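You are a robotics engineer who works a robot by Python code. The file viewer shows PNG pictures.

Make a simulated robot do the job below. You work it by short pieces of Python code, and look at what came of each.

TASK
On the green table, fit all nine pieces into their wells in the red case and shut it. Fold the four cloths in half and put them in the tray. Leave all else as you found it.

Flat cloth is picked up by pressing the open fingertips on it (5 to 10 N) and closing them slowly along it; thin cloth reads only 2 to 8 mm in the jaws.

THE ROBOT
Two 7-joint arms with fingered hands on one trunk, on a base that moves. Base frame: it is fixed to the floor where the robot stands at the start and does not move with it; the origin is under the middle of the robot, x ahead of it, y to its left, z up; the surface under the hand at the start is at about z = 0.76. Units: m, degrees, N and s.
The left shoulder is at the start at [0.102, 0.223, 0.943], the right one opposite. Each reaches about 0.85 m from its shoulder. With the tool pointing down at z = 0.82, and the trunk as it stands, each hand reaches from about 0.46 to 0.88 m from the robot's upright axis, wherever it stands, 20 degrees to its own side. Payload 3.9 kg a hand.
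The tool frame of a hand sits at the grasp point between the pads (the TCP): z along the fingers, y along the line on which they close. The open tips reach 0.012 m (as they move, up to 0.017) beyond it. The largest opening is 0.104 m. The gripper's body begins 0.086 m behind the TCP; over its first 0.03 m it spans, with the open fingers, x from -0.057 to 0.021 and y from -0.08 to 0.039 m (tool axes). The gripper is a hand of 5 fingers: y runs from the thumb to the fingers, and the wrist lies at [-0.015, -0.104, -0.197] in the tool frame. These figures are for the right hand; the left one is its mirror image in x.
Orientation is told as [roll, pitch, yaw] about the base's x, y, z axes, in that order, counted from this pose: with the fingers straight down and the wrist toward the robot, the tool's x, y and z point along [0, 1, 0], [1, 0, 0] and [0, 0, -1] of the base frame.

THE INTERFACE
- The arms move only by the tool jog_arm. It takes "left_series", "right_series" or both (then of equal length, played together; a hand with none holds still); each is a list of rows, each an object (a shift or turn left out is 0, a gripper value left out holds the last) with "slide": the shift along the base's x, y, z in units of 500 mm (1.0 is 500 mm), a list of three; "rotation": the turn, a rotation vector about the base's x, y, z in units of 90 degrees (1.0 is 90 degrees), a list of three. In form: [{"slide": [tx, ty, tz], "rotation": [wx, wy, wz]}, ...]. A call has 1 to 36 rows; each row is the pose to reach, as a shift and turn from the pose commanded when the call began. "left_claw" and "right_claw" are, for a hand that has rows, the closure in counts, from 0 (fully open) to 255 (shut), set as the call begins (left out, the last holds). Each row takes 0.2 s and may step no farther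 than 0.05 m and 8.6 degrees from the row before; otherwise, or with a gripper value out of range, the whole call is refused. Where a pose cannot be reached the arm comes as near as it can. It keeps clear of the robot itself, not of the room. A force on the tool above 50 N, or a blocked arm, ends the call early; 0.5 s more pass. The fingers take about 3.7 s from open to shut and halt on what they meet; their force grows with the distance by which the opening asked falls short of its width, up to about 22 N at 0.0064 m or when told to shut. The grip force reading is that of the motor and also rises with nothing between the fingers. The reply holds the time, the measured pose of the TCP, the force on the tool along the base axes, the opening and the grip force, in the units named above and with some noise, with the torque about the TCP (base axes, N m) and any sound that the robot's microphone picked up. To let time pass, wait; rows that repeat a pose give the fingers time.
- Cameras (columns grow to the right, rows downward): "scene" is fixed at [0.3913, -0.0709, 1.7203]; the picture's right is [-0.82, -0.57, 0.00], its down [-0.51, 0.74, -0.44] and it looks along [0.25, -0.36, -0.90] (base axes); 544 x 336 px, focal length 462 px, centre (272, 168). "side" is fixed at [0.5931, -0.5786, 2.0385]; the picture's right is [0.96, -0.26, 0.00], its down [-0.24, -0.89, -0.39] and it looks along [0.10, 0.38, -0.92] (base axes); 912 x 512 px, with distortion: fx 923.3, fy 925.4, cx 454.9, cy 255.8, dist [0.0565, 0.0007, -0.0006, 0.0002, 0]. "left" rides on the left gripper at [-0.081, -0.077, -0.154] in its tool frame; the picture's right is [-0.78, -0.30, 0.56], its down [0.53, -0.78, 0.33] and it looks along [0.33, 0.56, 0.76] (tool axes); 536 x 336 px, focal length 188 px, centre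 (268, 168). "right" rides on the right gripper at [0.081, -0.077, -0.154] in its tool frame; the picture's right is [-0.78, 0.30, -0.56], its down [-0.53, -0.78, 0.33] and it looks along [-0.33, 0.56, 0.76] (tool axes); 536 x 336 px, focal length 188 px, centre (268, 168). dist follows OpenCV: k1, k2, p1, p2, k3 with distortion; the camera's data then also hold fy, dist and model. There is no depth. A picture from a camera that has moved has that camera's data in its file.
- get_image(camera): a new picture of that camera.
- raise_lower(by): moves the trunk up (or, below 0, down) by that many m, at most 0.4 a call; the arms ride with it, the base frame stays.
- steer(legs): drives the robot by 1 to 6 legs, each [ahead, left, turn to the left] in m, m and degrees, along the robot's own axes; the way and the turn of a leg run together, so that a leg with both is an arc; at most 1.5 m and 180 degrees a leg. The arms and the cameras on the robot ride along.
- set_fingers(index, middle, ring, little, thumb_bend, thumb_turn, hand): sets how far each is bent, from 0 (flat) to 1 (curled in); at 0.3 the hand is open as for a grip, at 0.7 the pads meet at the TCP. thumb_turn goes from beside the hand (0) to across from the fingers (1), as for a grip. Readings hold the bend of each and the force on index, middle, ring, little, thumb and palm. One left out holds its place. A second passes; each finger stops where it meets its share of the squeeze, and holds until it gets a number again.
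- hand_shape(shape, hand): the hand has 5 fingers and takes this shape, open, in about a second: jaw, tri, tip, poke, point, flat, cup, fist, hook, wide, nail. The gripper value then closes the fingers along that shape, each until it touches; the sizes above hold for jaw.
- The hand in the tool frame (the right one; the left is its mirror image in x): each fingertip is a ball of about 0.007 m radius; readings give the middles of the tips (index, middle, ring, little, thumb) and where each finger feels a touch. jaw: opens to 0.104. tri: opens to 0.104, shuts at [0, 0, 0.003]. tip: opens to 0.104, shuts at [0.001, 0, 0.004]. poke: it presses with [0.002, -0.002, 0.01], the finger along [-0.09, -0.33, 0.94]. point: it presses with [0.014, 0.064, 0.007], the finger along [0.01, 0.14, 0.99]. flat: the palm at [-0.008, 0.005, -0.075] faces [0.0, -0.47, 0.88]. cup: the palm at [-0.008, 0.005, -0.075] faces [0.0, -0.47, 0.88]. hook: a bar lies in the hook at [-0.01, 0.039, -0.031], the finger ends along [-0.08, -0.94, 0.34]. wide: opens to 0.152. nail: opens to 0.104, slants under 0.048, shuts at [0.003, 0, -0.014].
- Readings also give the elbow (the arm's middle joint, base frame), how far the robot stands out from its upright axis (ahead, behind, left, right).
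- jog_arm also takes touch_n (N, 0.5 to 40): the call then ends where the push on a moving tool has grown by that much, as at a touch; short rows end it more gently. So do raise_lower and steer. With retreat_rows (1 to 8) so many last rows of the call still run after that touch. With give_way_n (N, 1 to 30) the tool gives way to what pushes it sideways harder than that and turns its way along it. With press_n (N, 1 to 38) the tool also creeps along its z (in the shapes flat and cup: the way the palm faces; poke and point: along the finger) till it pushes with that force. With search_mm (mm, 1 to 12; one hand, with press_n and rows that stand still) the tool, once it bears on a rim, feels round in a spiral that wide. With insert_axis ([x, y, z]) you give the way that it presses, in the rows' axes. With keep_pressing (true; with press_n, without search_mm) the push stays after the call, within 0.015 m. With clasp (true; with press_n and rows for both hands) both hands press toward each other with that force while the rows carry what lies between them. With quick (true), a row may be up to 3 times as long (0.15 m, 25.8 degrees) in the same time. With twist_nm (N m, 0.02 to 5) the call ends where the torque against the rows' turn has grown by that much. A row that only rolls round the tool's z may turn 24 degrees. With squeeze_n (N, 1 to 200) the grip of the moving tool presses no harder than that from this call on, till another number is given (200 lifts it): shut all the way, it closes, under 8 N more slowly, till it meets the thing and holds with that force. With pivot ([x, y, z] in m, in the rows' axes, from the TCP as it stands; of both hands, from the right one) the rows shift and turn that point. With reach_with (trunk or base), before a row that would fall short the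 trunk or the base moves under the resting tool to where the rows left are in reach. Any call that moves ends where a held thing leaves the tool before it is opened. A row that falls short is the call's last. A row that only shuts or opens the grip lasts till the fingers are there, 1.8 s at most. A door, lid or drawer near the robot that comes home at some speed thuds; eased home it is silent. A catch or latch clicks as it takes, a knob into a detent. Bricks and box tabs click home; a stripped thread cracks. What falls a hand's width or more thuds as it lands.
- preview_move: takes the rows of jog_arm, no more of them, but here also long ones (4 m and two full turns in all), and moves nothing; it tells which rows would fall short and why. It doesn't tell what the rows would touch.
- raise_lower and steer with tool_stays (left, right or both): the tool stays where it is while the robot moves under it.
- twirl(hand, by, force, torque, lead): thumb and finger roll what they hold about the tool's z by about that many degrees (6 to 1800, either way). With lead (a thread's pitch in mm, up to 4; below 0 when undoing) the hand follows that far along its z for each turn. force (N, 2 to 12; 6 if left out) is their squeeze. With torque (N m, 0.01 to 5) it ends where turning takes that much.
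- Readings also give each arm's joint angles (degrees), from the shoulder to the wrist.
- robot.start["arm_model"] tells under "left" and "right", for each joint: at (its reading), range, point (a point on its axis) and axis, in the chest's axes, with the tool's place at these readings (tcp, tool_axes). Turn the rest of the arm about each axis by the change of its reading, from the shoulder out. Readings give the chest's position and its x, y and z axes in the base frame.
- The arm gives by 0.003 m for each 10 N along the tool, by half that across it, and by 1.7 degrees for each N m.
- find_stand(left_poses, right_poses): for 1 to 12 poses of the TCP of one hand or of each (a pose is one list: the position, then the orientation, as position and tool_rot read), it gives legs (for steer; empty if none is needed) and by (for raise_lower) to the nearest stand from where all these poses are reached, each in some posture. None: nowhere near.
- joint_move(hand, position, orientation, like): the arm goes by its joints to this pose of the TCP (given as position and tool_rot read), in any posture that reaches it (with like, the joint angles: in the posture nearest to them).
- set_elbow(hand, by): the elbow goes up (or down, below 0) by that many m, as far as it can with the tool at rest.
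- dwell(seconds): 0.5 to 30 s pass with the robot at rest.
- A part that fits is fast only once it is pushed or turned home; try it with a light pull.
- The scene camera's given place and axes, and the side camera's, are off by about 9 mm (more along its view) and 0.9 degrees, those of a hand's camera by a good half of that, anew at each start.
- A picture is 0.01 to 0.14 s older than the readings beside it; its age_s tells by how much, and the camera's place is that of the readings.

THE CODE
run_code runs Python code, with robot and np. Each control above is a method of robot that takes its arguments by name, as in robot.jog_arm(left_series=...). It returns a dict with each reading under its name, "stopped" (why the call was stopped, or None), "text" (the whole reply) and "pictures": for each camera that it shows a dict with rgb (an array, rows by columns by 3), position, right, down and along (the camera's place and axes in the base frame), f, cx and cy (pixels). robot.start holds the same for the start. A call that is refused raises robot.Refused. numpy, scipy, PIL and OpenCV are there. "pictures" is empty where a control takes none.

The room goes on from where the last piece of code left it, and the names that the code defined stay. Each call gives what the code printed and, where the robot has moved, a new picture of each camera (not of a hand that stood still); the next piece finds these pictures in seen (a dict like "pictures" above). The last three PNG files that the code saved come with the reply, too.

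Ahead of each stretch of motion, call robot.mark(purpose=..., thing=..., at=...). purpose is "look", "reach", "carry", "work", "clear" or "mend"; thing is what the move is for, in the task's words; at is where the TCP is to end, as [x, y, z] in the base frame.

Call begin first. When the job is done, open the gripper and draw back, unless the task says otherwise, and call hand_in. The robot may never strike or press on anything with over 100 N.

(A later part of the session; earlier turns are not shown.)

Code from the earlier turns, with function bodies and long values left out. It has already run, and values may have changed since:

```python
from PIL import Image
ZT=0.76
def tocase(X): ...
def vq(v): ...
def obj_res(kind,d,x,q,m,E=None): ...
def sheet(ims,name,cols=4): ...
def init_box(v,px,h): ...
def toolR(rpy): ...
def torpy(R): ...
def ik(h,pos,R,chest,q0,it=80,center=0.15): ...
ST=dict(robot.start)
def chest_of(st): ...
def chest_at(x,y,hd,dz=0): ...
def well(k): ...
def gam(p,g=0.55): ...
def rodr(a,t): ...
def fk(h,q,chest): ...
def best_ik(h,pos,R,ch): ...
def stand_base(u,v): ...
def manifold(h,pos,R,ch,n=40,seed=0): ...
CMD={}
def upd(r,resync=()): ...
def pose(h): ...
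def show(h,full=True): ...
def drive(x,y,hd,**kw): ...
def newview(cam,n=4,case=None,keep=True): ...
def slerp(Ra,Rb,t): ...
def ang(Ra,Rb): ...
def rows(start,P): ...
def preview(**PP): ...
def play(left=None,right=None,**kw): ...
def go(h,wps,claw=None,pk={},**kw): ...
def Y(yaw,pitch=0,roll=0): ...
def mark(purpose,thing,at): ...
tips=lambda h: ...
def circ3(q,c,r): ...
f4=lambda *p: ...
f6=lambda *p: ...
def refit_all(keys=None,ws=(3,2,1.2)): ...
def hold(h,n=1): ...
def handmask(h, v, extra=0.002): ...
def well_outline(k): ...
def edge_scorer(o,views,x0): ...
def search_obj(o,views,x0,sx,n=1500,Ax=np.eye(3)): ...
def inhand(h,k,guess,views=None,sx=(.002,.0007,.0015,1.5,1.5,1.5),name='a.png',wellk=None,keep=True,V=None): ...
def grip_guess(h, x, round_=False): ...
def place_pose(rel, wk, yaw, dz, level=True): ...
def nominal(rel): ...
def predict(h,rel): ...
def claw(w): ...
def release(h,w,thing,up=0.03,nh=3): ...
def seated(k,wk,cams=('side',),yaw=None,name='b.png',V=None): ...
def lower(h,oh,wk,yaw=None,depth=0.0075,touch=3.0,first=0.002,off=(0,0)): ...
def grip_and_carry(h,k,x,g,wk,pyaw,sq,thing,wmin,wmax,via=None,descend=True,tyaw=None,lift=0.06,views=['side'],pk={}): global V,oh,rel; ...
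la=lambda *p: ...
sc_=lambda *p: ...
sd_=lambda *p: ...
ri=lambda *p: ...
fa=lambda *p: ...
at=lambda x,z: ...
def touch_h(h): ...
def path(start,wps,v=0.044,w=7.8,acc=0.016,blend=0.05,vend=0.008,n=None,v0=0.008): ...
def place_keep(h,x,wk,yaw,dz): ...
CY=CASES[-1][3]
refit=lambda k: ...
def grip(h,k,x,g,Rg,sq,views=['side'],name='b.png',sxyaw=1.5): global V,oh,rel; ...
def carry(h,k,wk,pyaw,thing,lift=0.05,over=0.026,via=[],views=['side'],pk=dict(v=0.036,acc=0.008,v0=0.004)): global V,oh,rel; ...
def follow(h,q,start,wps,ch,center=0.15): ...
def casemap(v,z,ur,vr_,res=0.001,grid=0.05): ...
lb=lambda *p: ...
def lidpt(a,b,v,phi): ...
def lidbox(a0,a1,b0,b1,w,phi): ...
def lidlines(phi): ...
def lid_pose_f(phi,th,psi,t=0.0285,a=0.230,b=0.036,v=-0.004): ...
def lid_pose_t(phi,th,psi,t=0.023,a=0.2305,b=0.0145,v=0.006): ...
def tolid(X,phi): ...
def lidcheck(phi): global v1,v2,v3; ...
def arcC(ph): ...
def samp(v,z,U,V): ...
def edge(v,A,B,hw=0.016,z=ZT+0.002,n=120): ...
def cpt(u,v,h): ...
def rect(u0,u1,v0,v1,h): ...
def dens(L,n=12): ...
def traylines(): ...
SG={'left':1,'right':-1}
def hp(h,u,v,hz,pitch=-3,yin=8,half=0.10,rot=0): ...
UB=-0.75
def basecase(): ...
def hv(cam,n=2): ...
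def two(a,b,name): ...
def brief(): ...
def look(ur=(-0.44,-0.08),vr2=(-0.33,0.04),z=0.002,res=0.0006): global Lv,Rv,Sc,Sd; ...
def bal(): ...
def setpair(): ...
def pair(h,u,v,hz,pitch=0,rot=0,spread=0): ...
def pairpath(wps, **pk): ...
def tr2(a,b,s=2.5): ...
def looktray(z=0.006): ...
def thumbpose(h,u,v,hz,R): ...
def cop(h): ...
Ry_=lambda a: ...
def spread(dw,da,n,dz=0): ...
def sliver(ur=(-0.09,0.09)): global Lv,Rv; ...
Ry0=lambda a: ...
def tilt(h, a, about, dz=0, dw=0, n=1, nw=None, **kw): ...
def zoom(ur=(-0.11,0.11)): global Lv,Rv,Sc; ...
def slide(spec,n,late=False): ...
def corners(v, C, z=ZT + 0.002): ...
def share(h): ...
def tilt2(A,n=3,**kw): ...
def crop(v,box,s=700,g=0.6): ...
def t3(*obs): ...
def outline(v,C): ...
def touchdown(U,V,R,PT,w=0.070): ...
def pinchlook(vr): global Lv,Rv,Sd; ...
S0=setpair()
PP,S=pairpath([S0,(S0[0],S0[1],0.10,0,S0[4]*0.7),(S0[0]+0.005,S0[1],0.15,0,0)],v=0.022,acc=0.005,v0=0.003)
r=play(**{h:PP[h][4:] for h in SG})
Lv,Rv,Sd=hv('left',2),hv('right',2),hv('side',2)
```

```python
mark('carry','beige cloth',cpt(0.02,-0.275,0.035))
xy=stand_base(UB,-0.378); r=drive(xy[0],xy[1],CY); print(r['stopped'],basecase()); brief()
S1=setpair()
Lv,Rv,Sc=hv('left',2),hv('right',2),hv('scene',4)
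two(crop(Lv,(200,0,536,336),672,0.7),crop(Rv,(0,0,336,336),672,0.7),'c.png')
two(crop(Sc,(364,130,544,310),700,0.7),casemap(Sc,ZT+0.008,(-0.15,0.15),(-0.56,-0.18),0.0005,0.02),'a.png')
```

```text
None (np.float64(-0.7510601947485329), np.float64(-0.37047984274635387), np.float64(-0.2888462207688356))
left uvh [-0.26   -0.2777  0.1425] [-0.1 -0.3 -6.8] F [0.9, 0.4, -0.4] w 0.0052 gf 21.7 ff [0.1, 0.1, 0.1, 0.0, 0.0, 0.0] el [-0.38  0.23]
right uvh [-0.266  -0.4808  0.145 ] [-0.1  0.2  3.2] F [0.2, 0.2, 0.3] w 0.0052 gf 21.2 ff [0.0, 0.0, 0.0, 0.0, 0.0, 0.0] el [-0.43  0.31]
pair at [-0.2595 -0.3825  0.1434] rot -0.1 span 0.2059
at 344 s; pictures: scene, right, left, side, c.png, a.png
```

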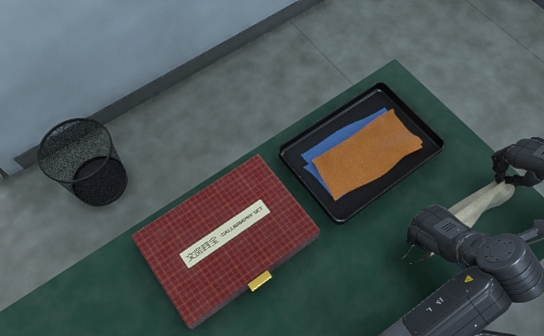

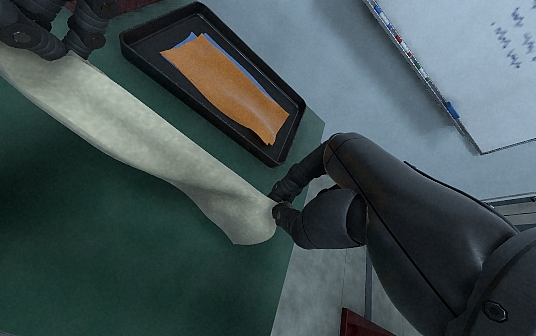

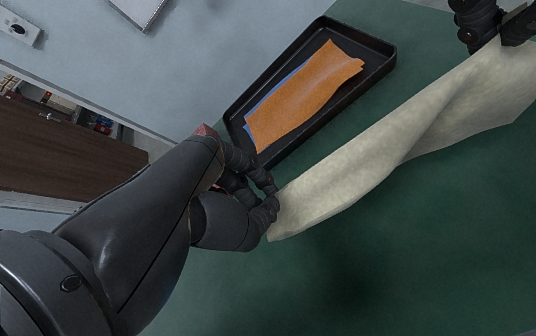

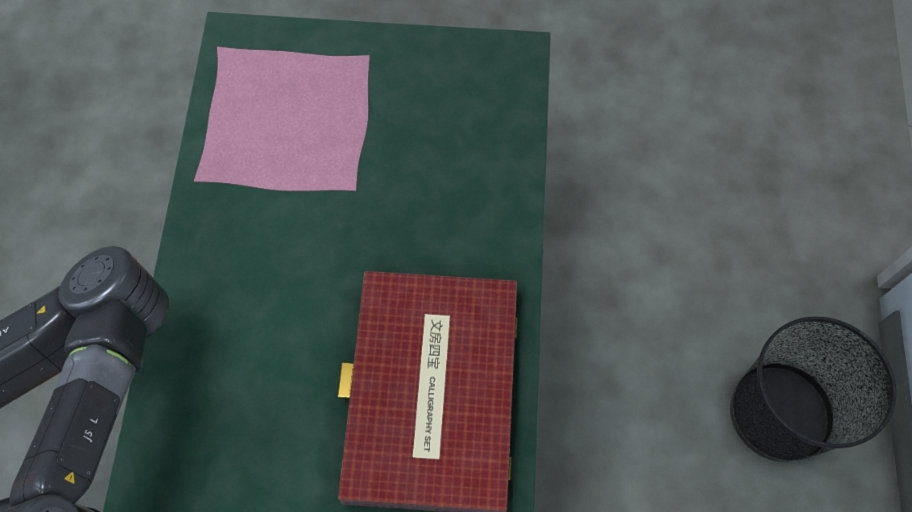

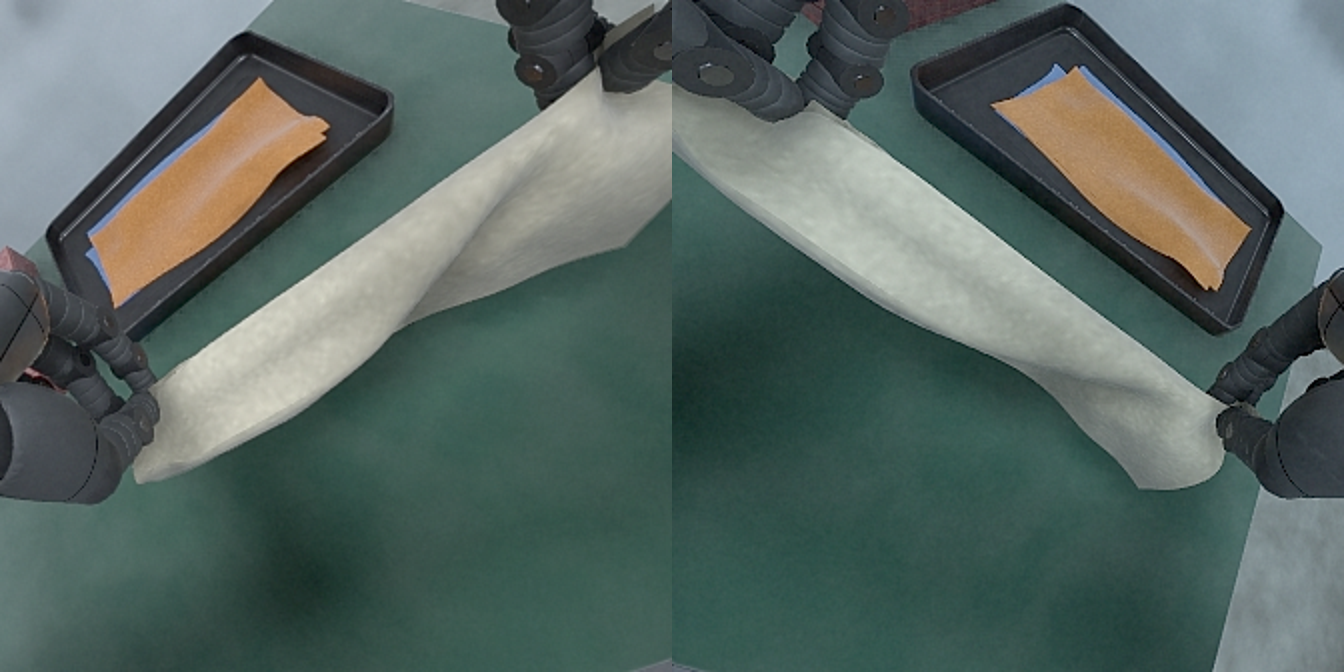

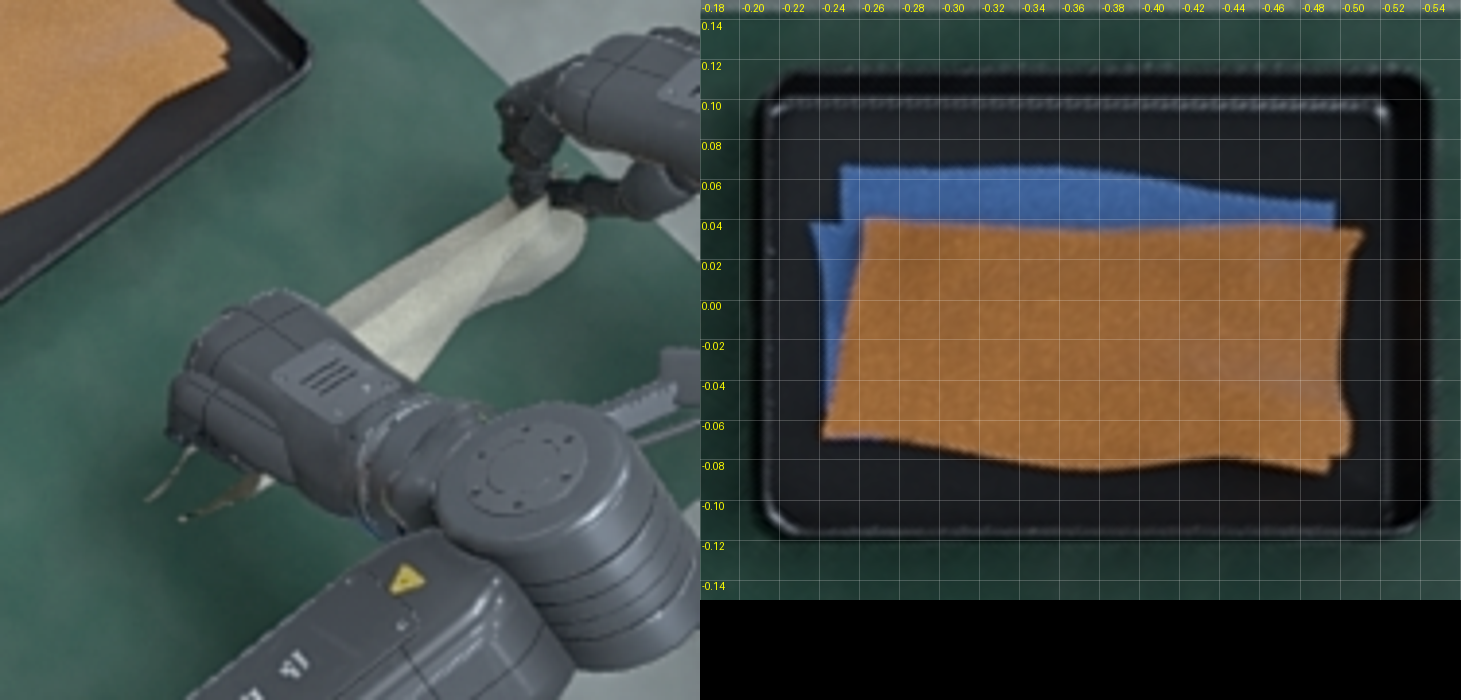

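```python
for h in SG: CMD[h]=pose(h)
VT=-0.373
wp=[S1,(-0.195,VT,0.105,2,2,0.03),(-0.135,VT,0.070,5,3,0.03),(-0.05,VT,0.068,6,3,0.03),(-0.003,VT,0.050,8,3)]
PP,S=pairpath(wp,v=0.022,acc=0.006,v0=0.004,vend=0.004)
r=robot.preview_move(left_series=rows(CMD['left'],PP['left']),right_series=rows(CMD['right'],PP['right'])); print(r['text'].split('\nleft fing')[0])
if 'every row' in r['text']:
    mark('carry','beige cloth',PP['left'][-1][0])
    r=play(**PP); print(r['stopped']); brief()
    looktray()
```

```text
every row is in reach
TEXT: ["left joints allow a turn about the tool's z of: [50.0, -60.0]", "right joints allow a turn about the tool's z of: [50.0, -10.0]"]
None
left uvh [-0.0097 -0.2685  0.0502] [-0.8  7.6 -3.7] F [-0.6, -1.4, -0.3] w 0.0052 gf 21.9 ff [0.1, 0.0, 0.0, 0.0, 0.0, 0.0] el [-0.33  0.19]
right uvh [-0.0035 -0.4718  0.0533] [0.5 7.9 6.6] F [0.9, 1.9, 0.4] w 0.0044 gf 22.3 ff [0.1, 0.0, 0.0, 0.0, 0.1, 0.1] el [-0.33  0.24]
at 349 s; pictures: scene, right, left, side, a.png, b.png, c.png
```

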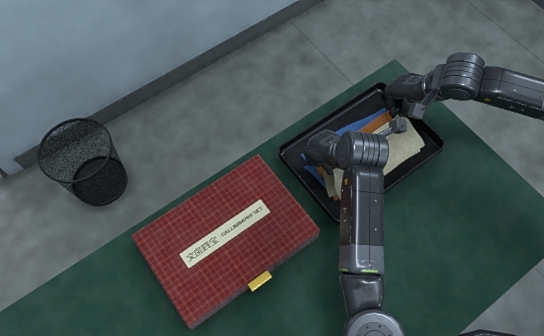

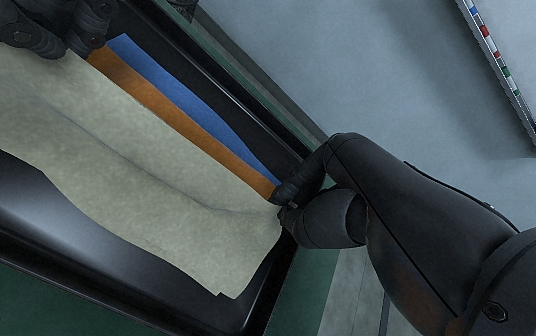

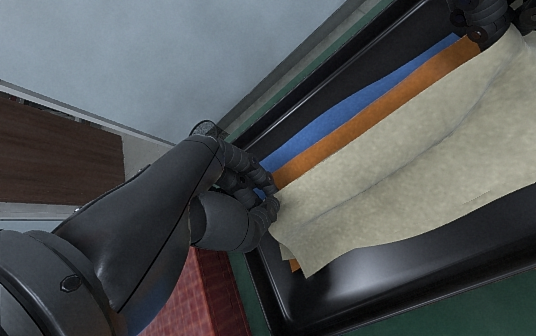

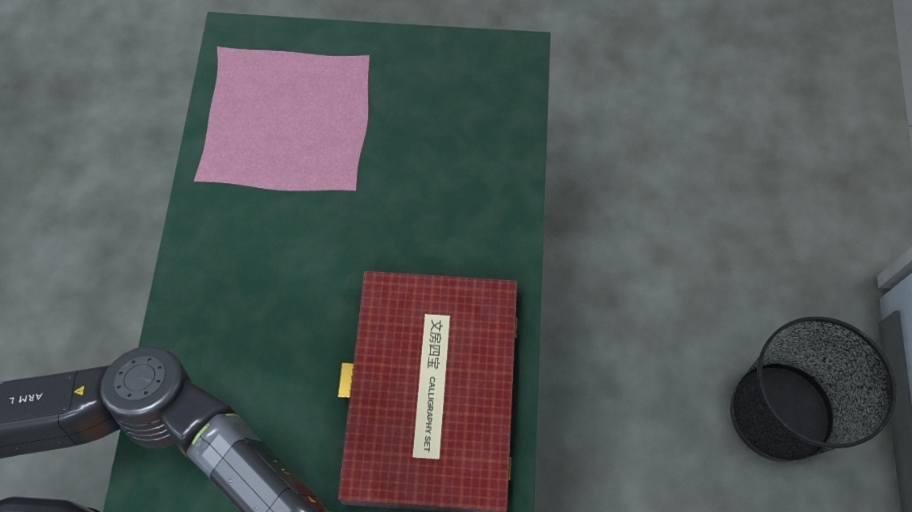

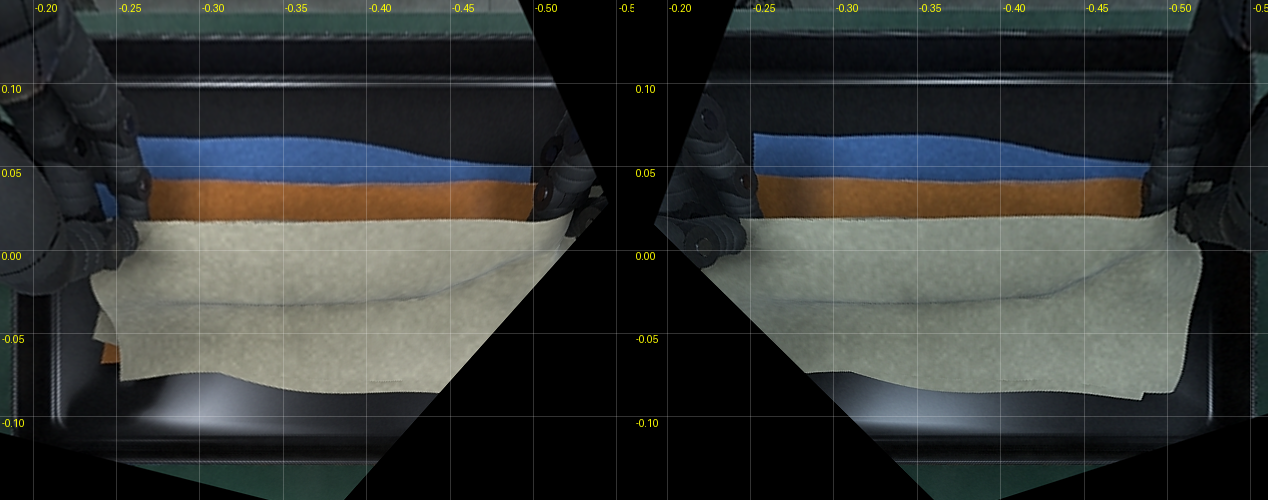

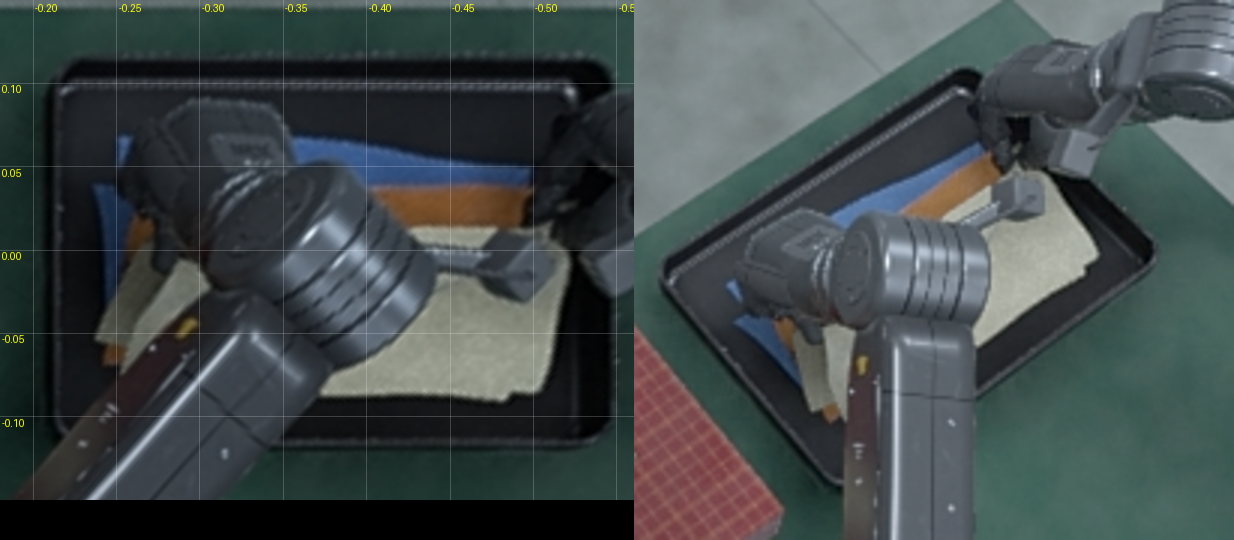

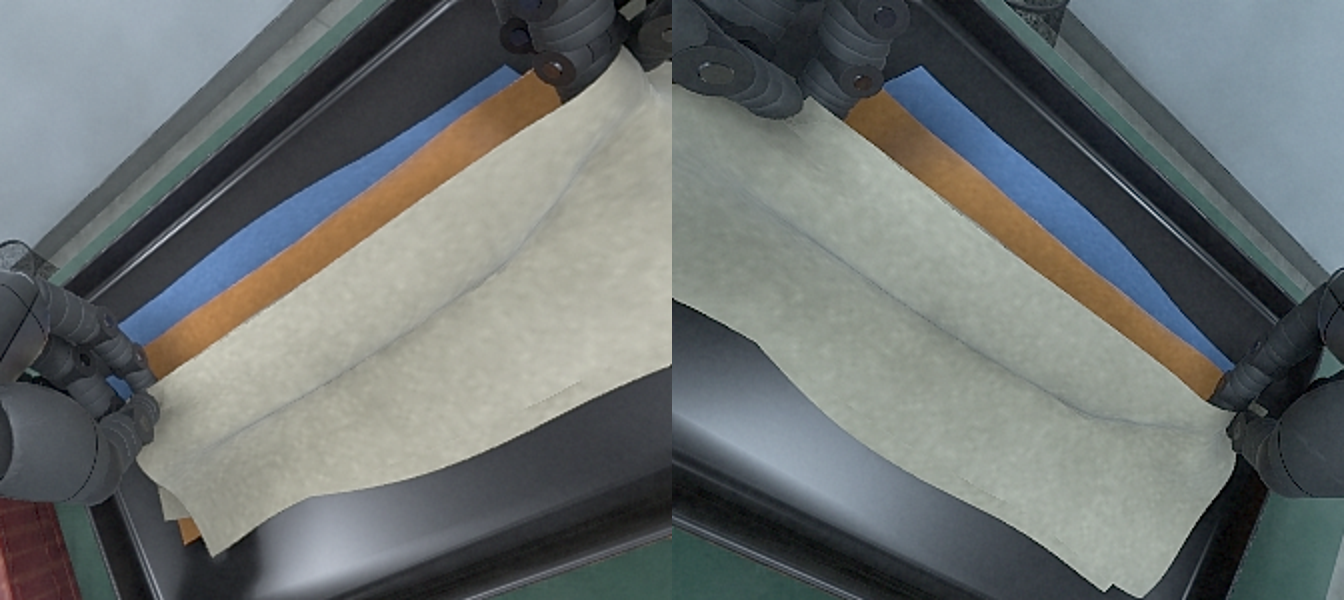

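```python
for h in SG: CMD[h]=pose(h)
S2=setpair()
rot=S2[4]-2.3
PP,S=pairpath([S2,(S2[0]+0.021,S2[1],0.033,2,rot)],v=0.008,acc=0.004,v0=0.004,vend=0.003)
PP={h:[pair(h,*s,spread=-0.003*(i+1)/len(S)) for i,s in enumerate(S)] for h in SG}
r=robot.preview_move(left_series=rows(CMD['left'],PP['left']),right_series=rows(CMD['right'],PP['right'])); print(r['text'].split('\nleft fing')[0])
if 'every row' in r['text']:
    mark('carry','beige cloth',PP['left'][-1][0])
    r=play(**PP); print(r['stopped']); brief()
    looktray(0.01)
```

```text
pair at [-0.0028 -0.374   0.0517] rot 3.2 span 0.2077
every row is in reach
TEXT: ["left joints allow a turn about the tool's z of: [30.0, -40.0]", "right joints allow a turn about the tool's z of: [40.0, -10.0]"]
None
left uvh [ 0.0156 -0.2695  0.0307] [-1.3  9.6 -6.1] F [0.2, -0.3, -0.2] w 0.0052 gf 22.4 ff [0.1, 0.0, 0.0, 0.1, 0.0, 0.1] el [-0.32  0.19]
right uvh [ 0.013  -0.4703  0.0344] [ 0.5 10.2  4.1] F [0.5, 0.8, 0.4] w 0.0044 gf 21.9 ff [0.0, 0.0, 0.1, 0.0, 0.1, 0.0] el [-0.32  0.22]
at 351 s; pictures: scene, right, left, side, a.png, b.png, c.png
```

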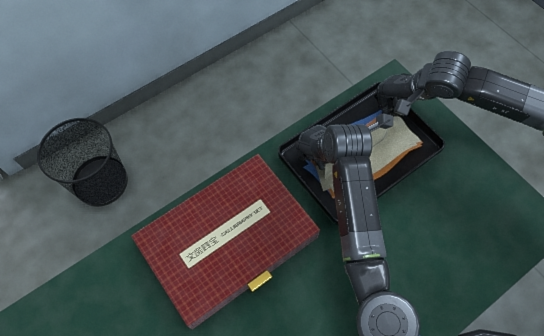

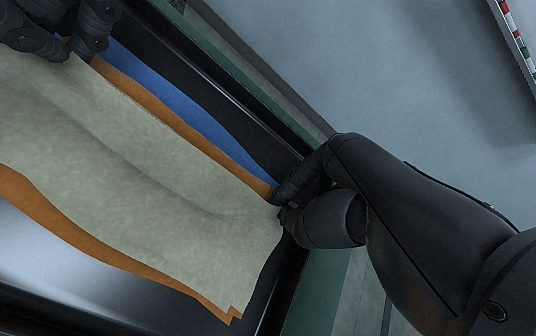

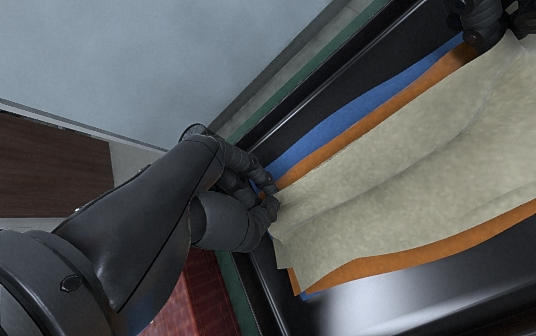

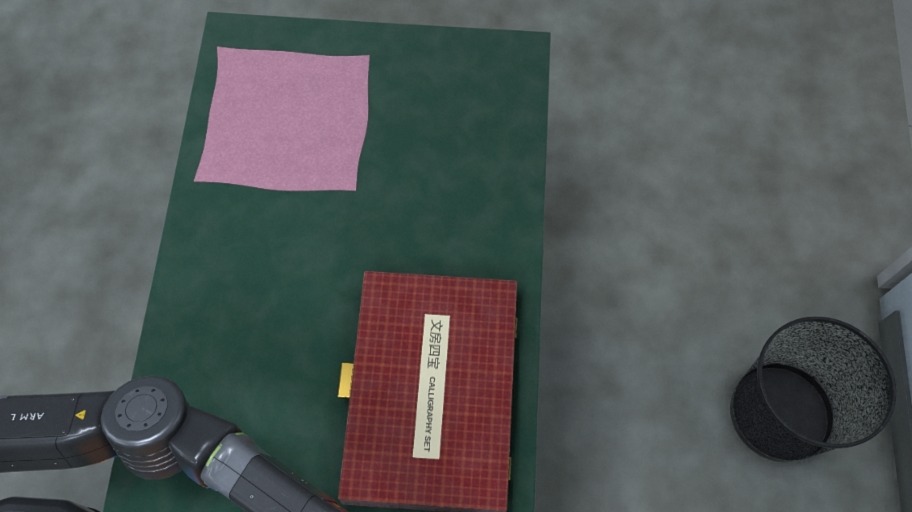

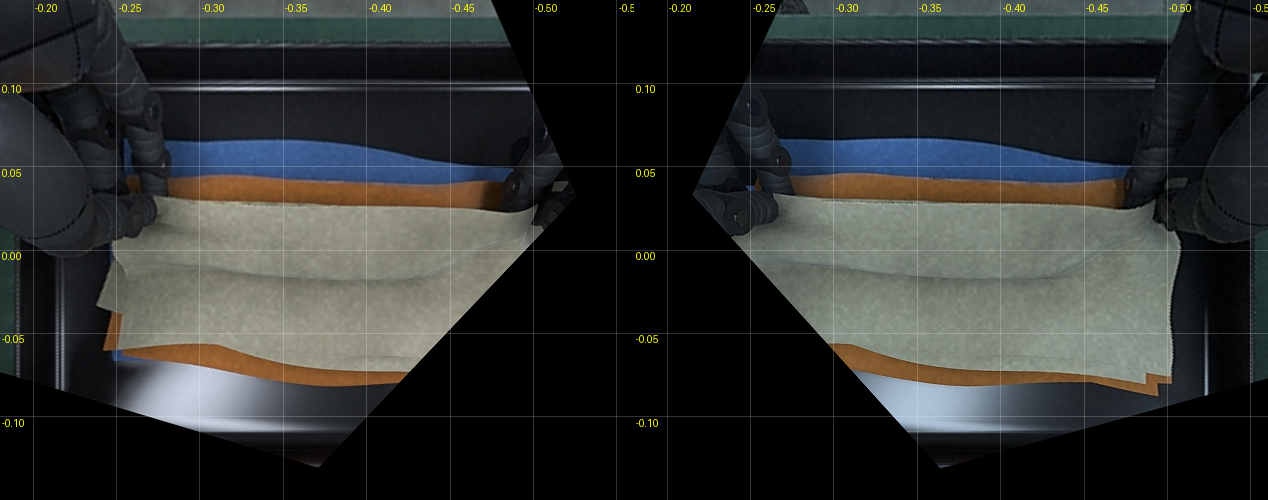

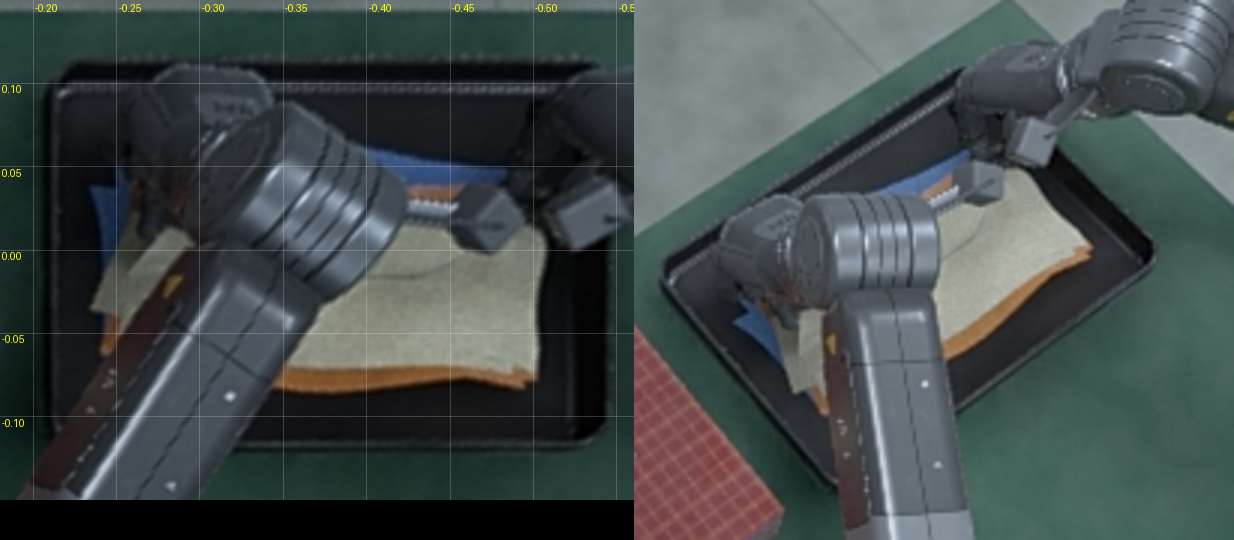

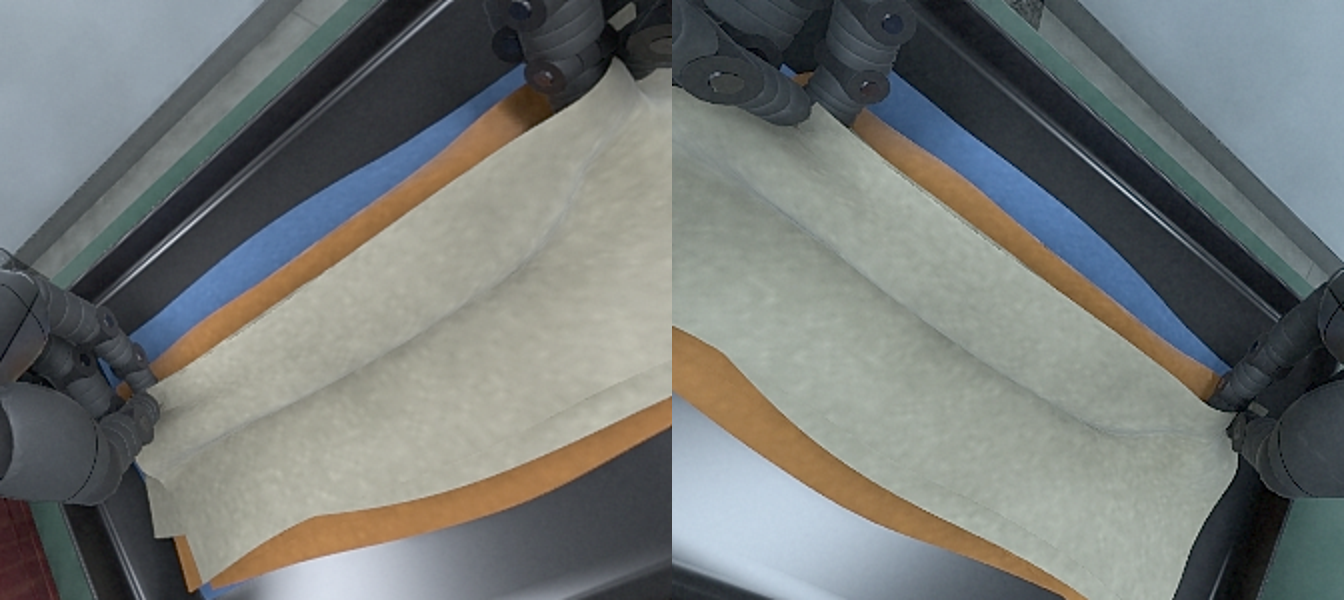

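```python
u0,v0_,h0,p0_,rot=S[-1]
W=[(u0+0.024*t,v0_,h0+0.001*t,p0_-3*t,rot) for t in (0.03,0.15,0.35,0.58,0.8,0.95)]
P1={h:[pair(h,*w,spread=-0.003) for w in W] for h in SG}
P2,S_=pairpath([W[-1],(u0+0.030,v0_,0.050,-4,rot,0.01),(u0+0.028,v0_,0.090,-9,rot)],v=0.014,acc=0.005,v0=0.005,vend=0.006)
PP={h:P1[h]+P2[h] for h in SG}
r=robot.preview_move(left_series=rows(CMD['left'],PP['left']),right_series=rows(CMD['right'],PP['right'])); print(r['text'].split('\nleft fing')[0])
if 'every row' in r['text']:
    mark('clear','beige cloth',PP['left'][-1][0])
    r=play(**PP,left_claw=claw(0.078),right_claw=claw(0.078)); print(r['stopped']); brief()
    looktray(0.012)
```

```text
every row is in reach
TEXT: ["left joints allow a turn about the tool's z of: [30.0, -40.0]", "right joints allow a turn about the tool's z of: [40.0, -10.0]"]
None
left uvh [ 0.044  -0.2689  0.0875] [ 0.1 -1.3 -6.1] F [0.3, 0.4, -0.3] w 0.0799 gf 0.0 ff [0.1, 0.1, 0.0, 0.1, 0.1, 0.0] el [-0.32  0.21]
right uvh [ 0.0414 -0.4721  0.0901] [ 0.  -0.6  4.1] F [0.1, 0.2, 0.2] w 0.0803 gf 0.1 ff [0.0, 0.0, 0.0, 0.0, 0.1, 0.0] el [-0.33  0.25]
at 354 s; pictures: scene, right, left, side, a.png, b.png, c.png
```

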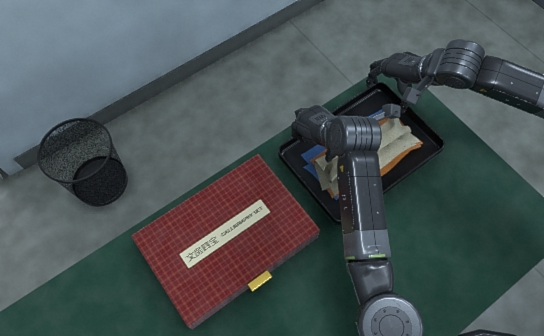

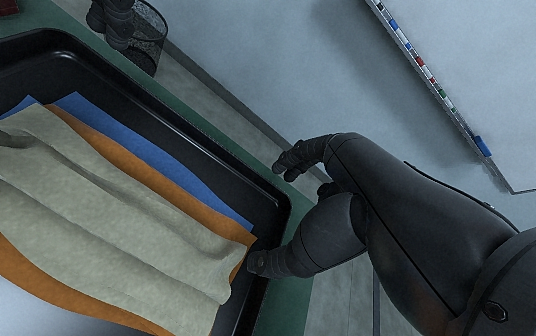

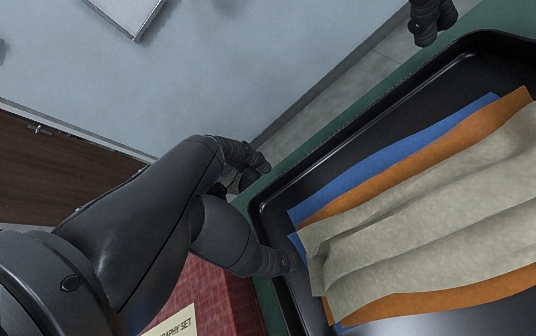

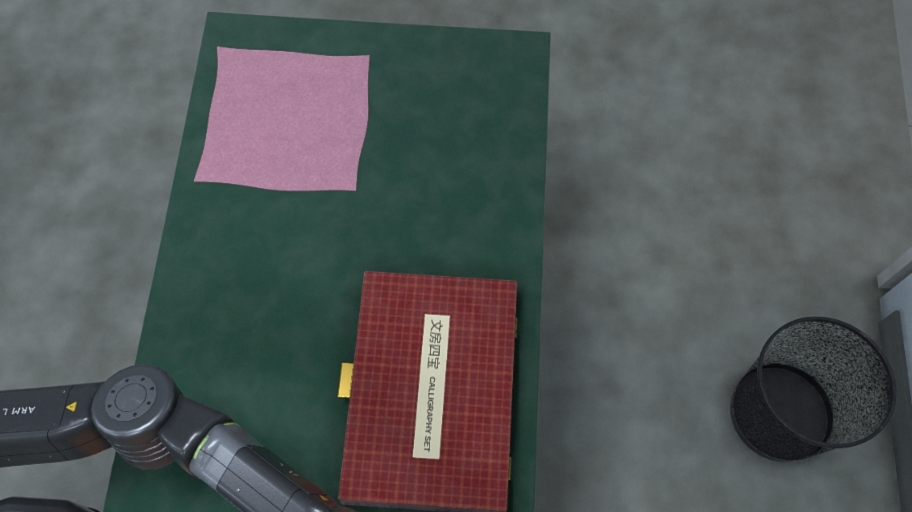

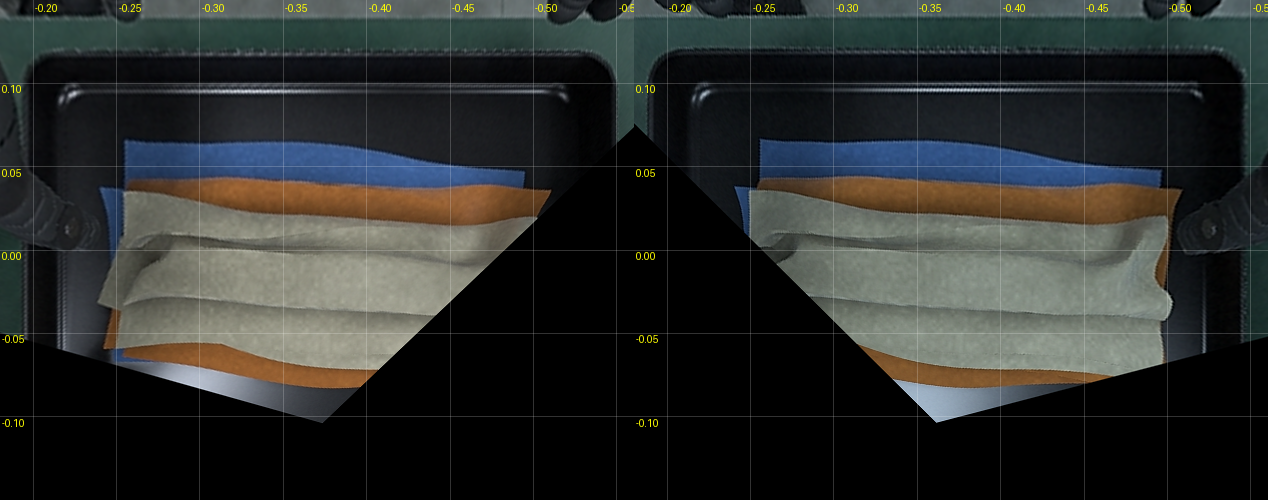

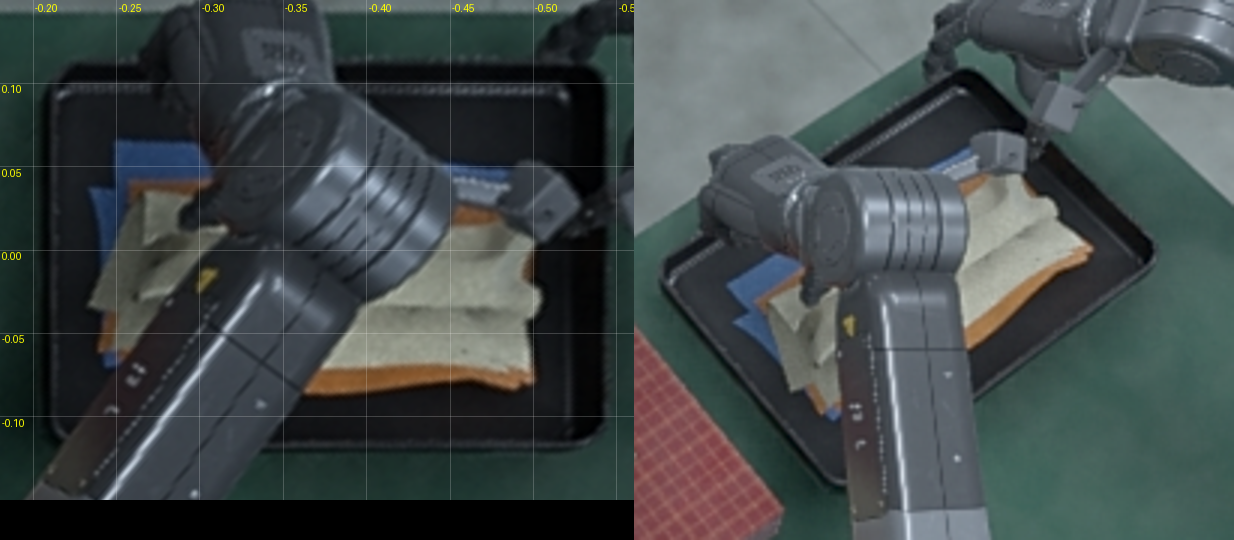

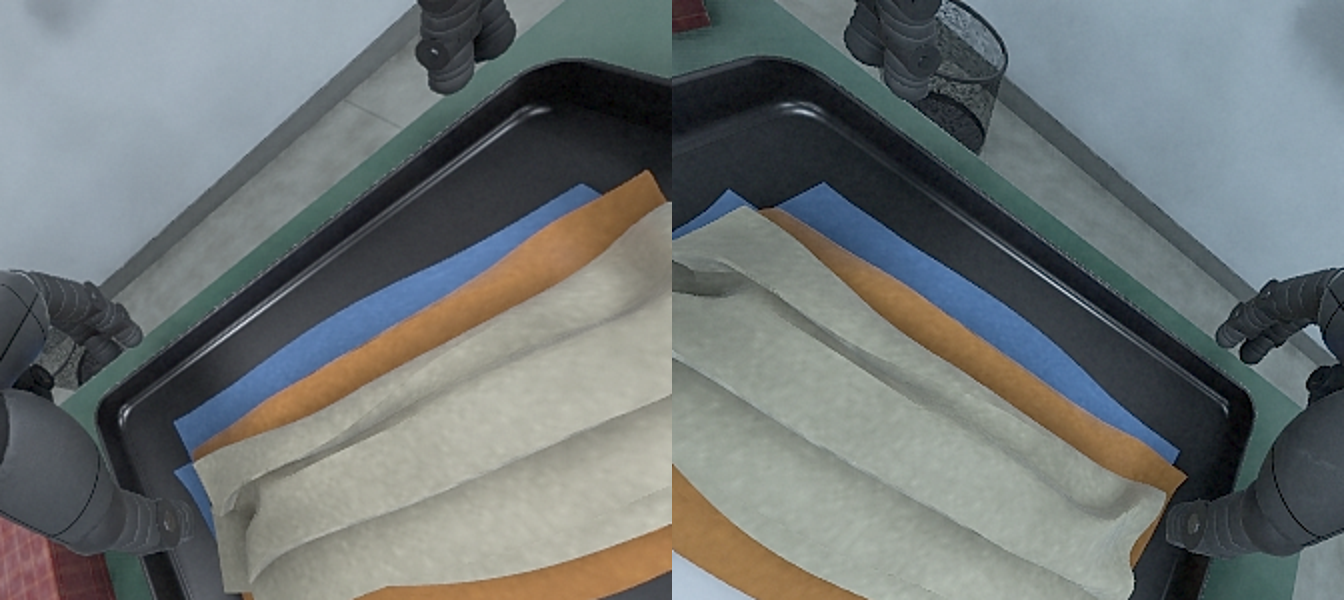

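```python
Lv,Rv,Sc=hv('left',6),hv('right',6),hv('scene',6)
def enh(im,g=1.0):
    a=np.asarray(im).astype(np.float32); a=np.clip((a-40)*1.7,0,255); return Image.fromarray(a.astype(np.uint8))
two(enh(crop(Lv,(280,200,400,336),720,1.0)),enh(crop(Rv,(150,200,270,336),720,1.0)),'a.png')
two(enh(crop(Rv,(0,90,120,226),720,1.0)),enh(crop(Lv,(416,80,536,216),720,1.0)),'b.png')
two(enh(crop(Sc,(300,135,360,205),660,1.0)),enh(crop(Sc,(365,100,435,170),770,1.0)),'c.png')
for v in (Lv,Rv,Sc): print(np.round(tocase(vq(v)['position'])+[0,0,0.018],3))
```

```text
[-0.037 -0.344  0.24 ]
[-0.038 -0.394  0.237]
[-0.294  0.1    0.961]
at 354 s; pictures: a.png, b.png, c.png
```

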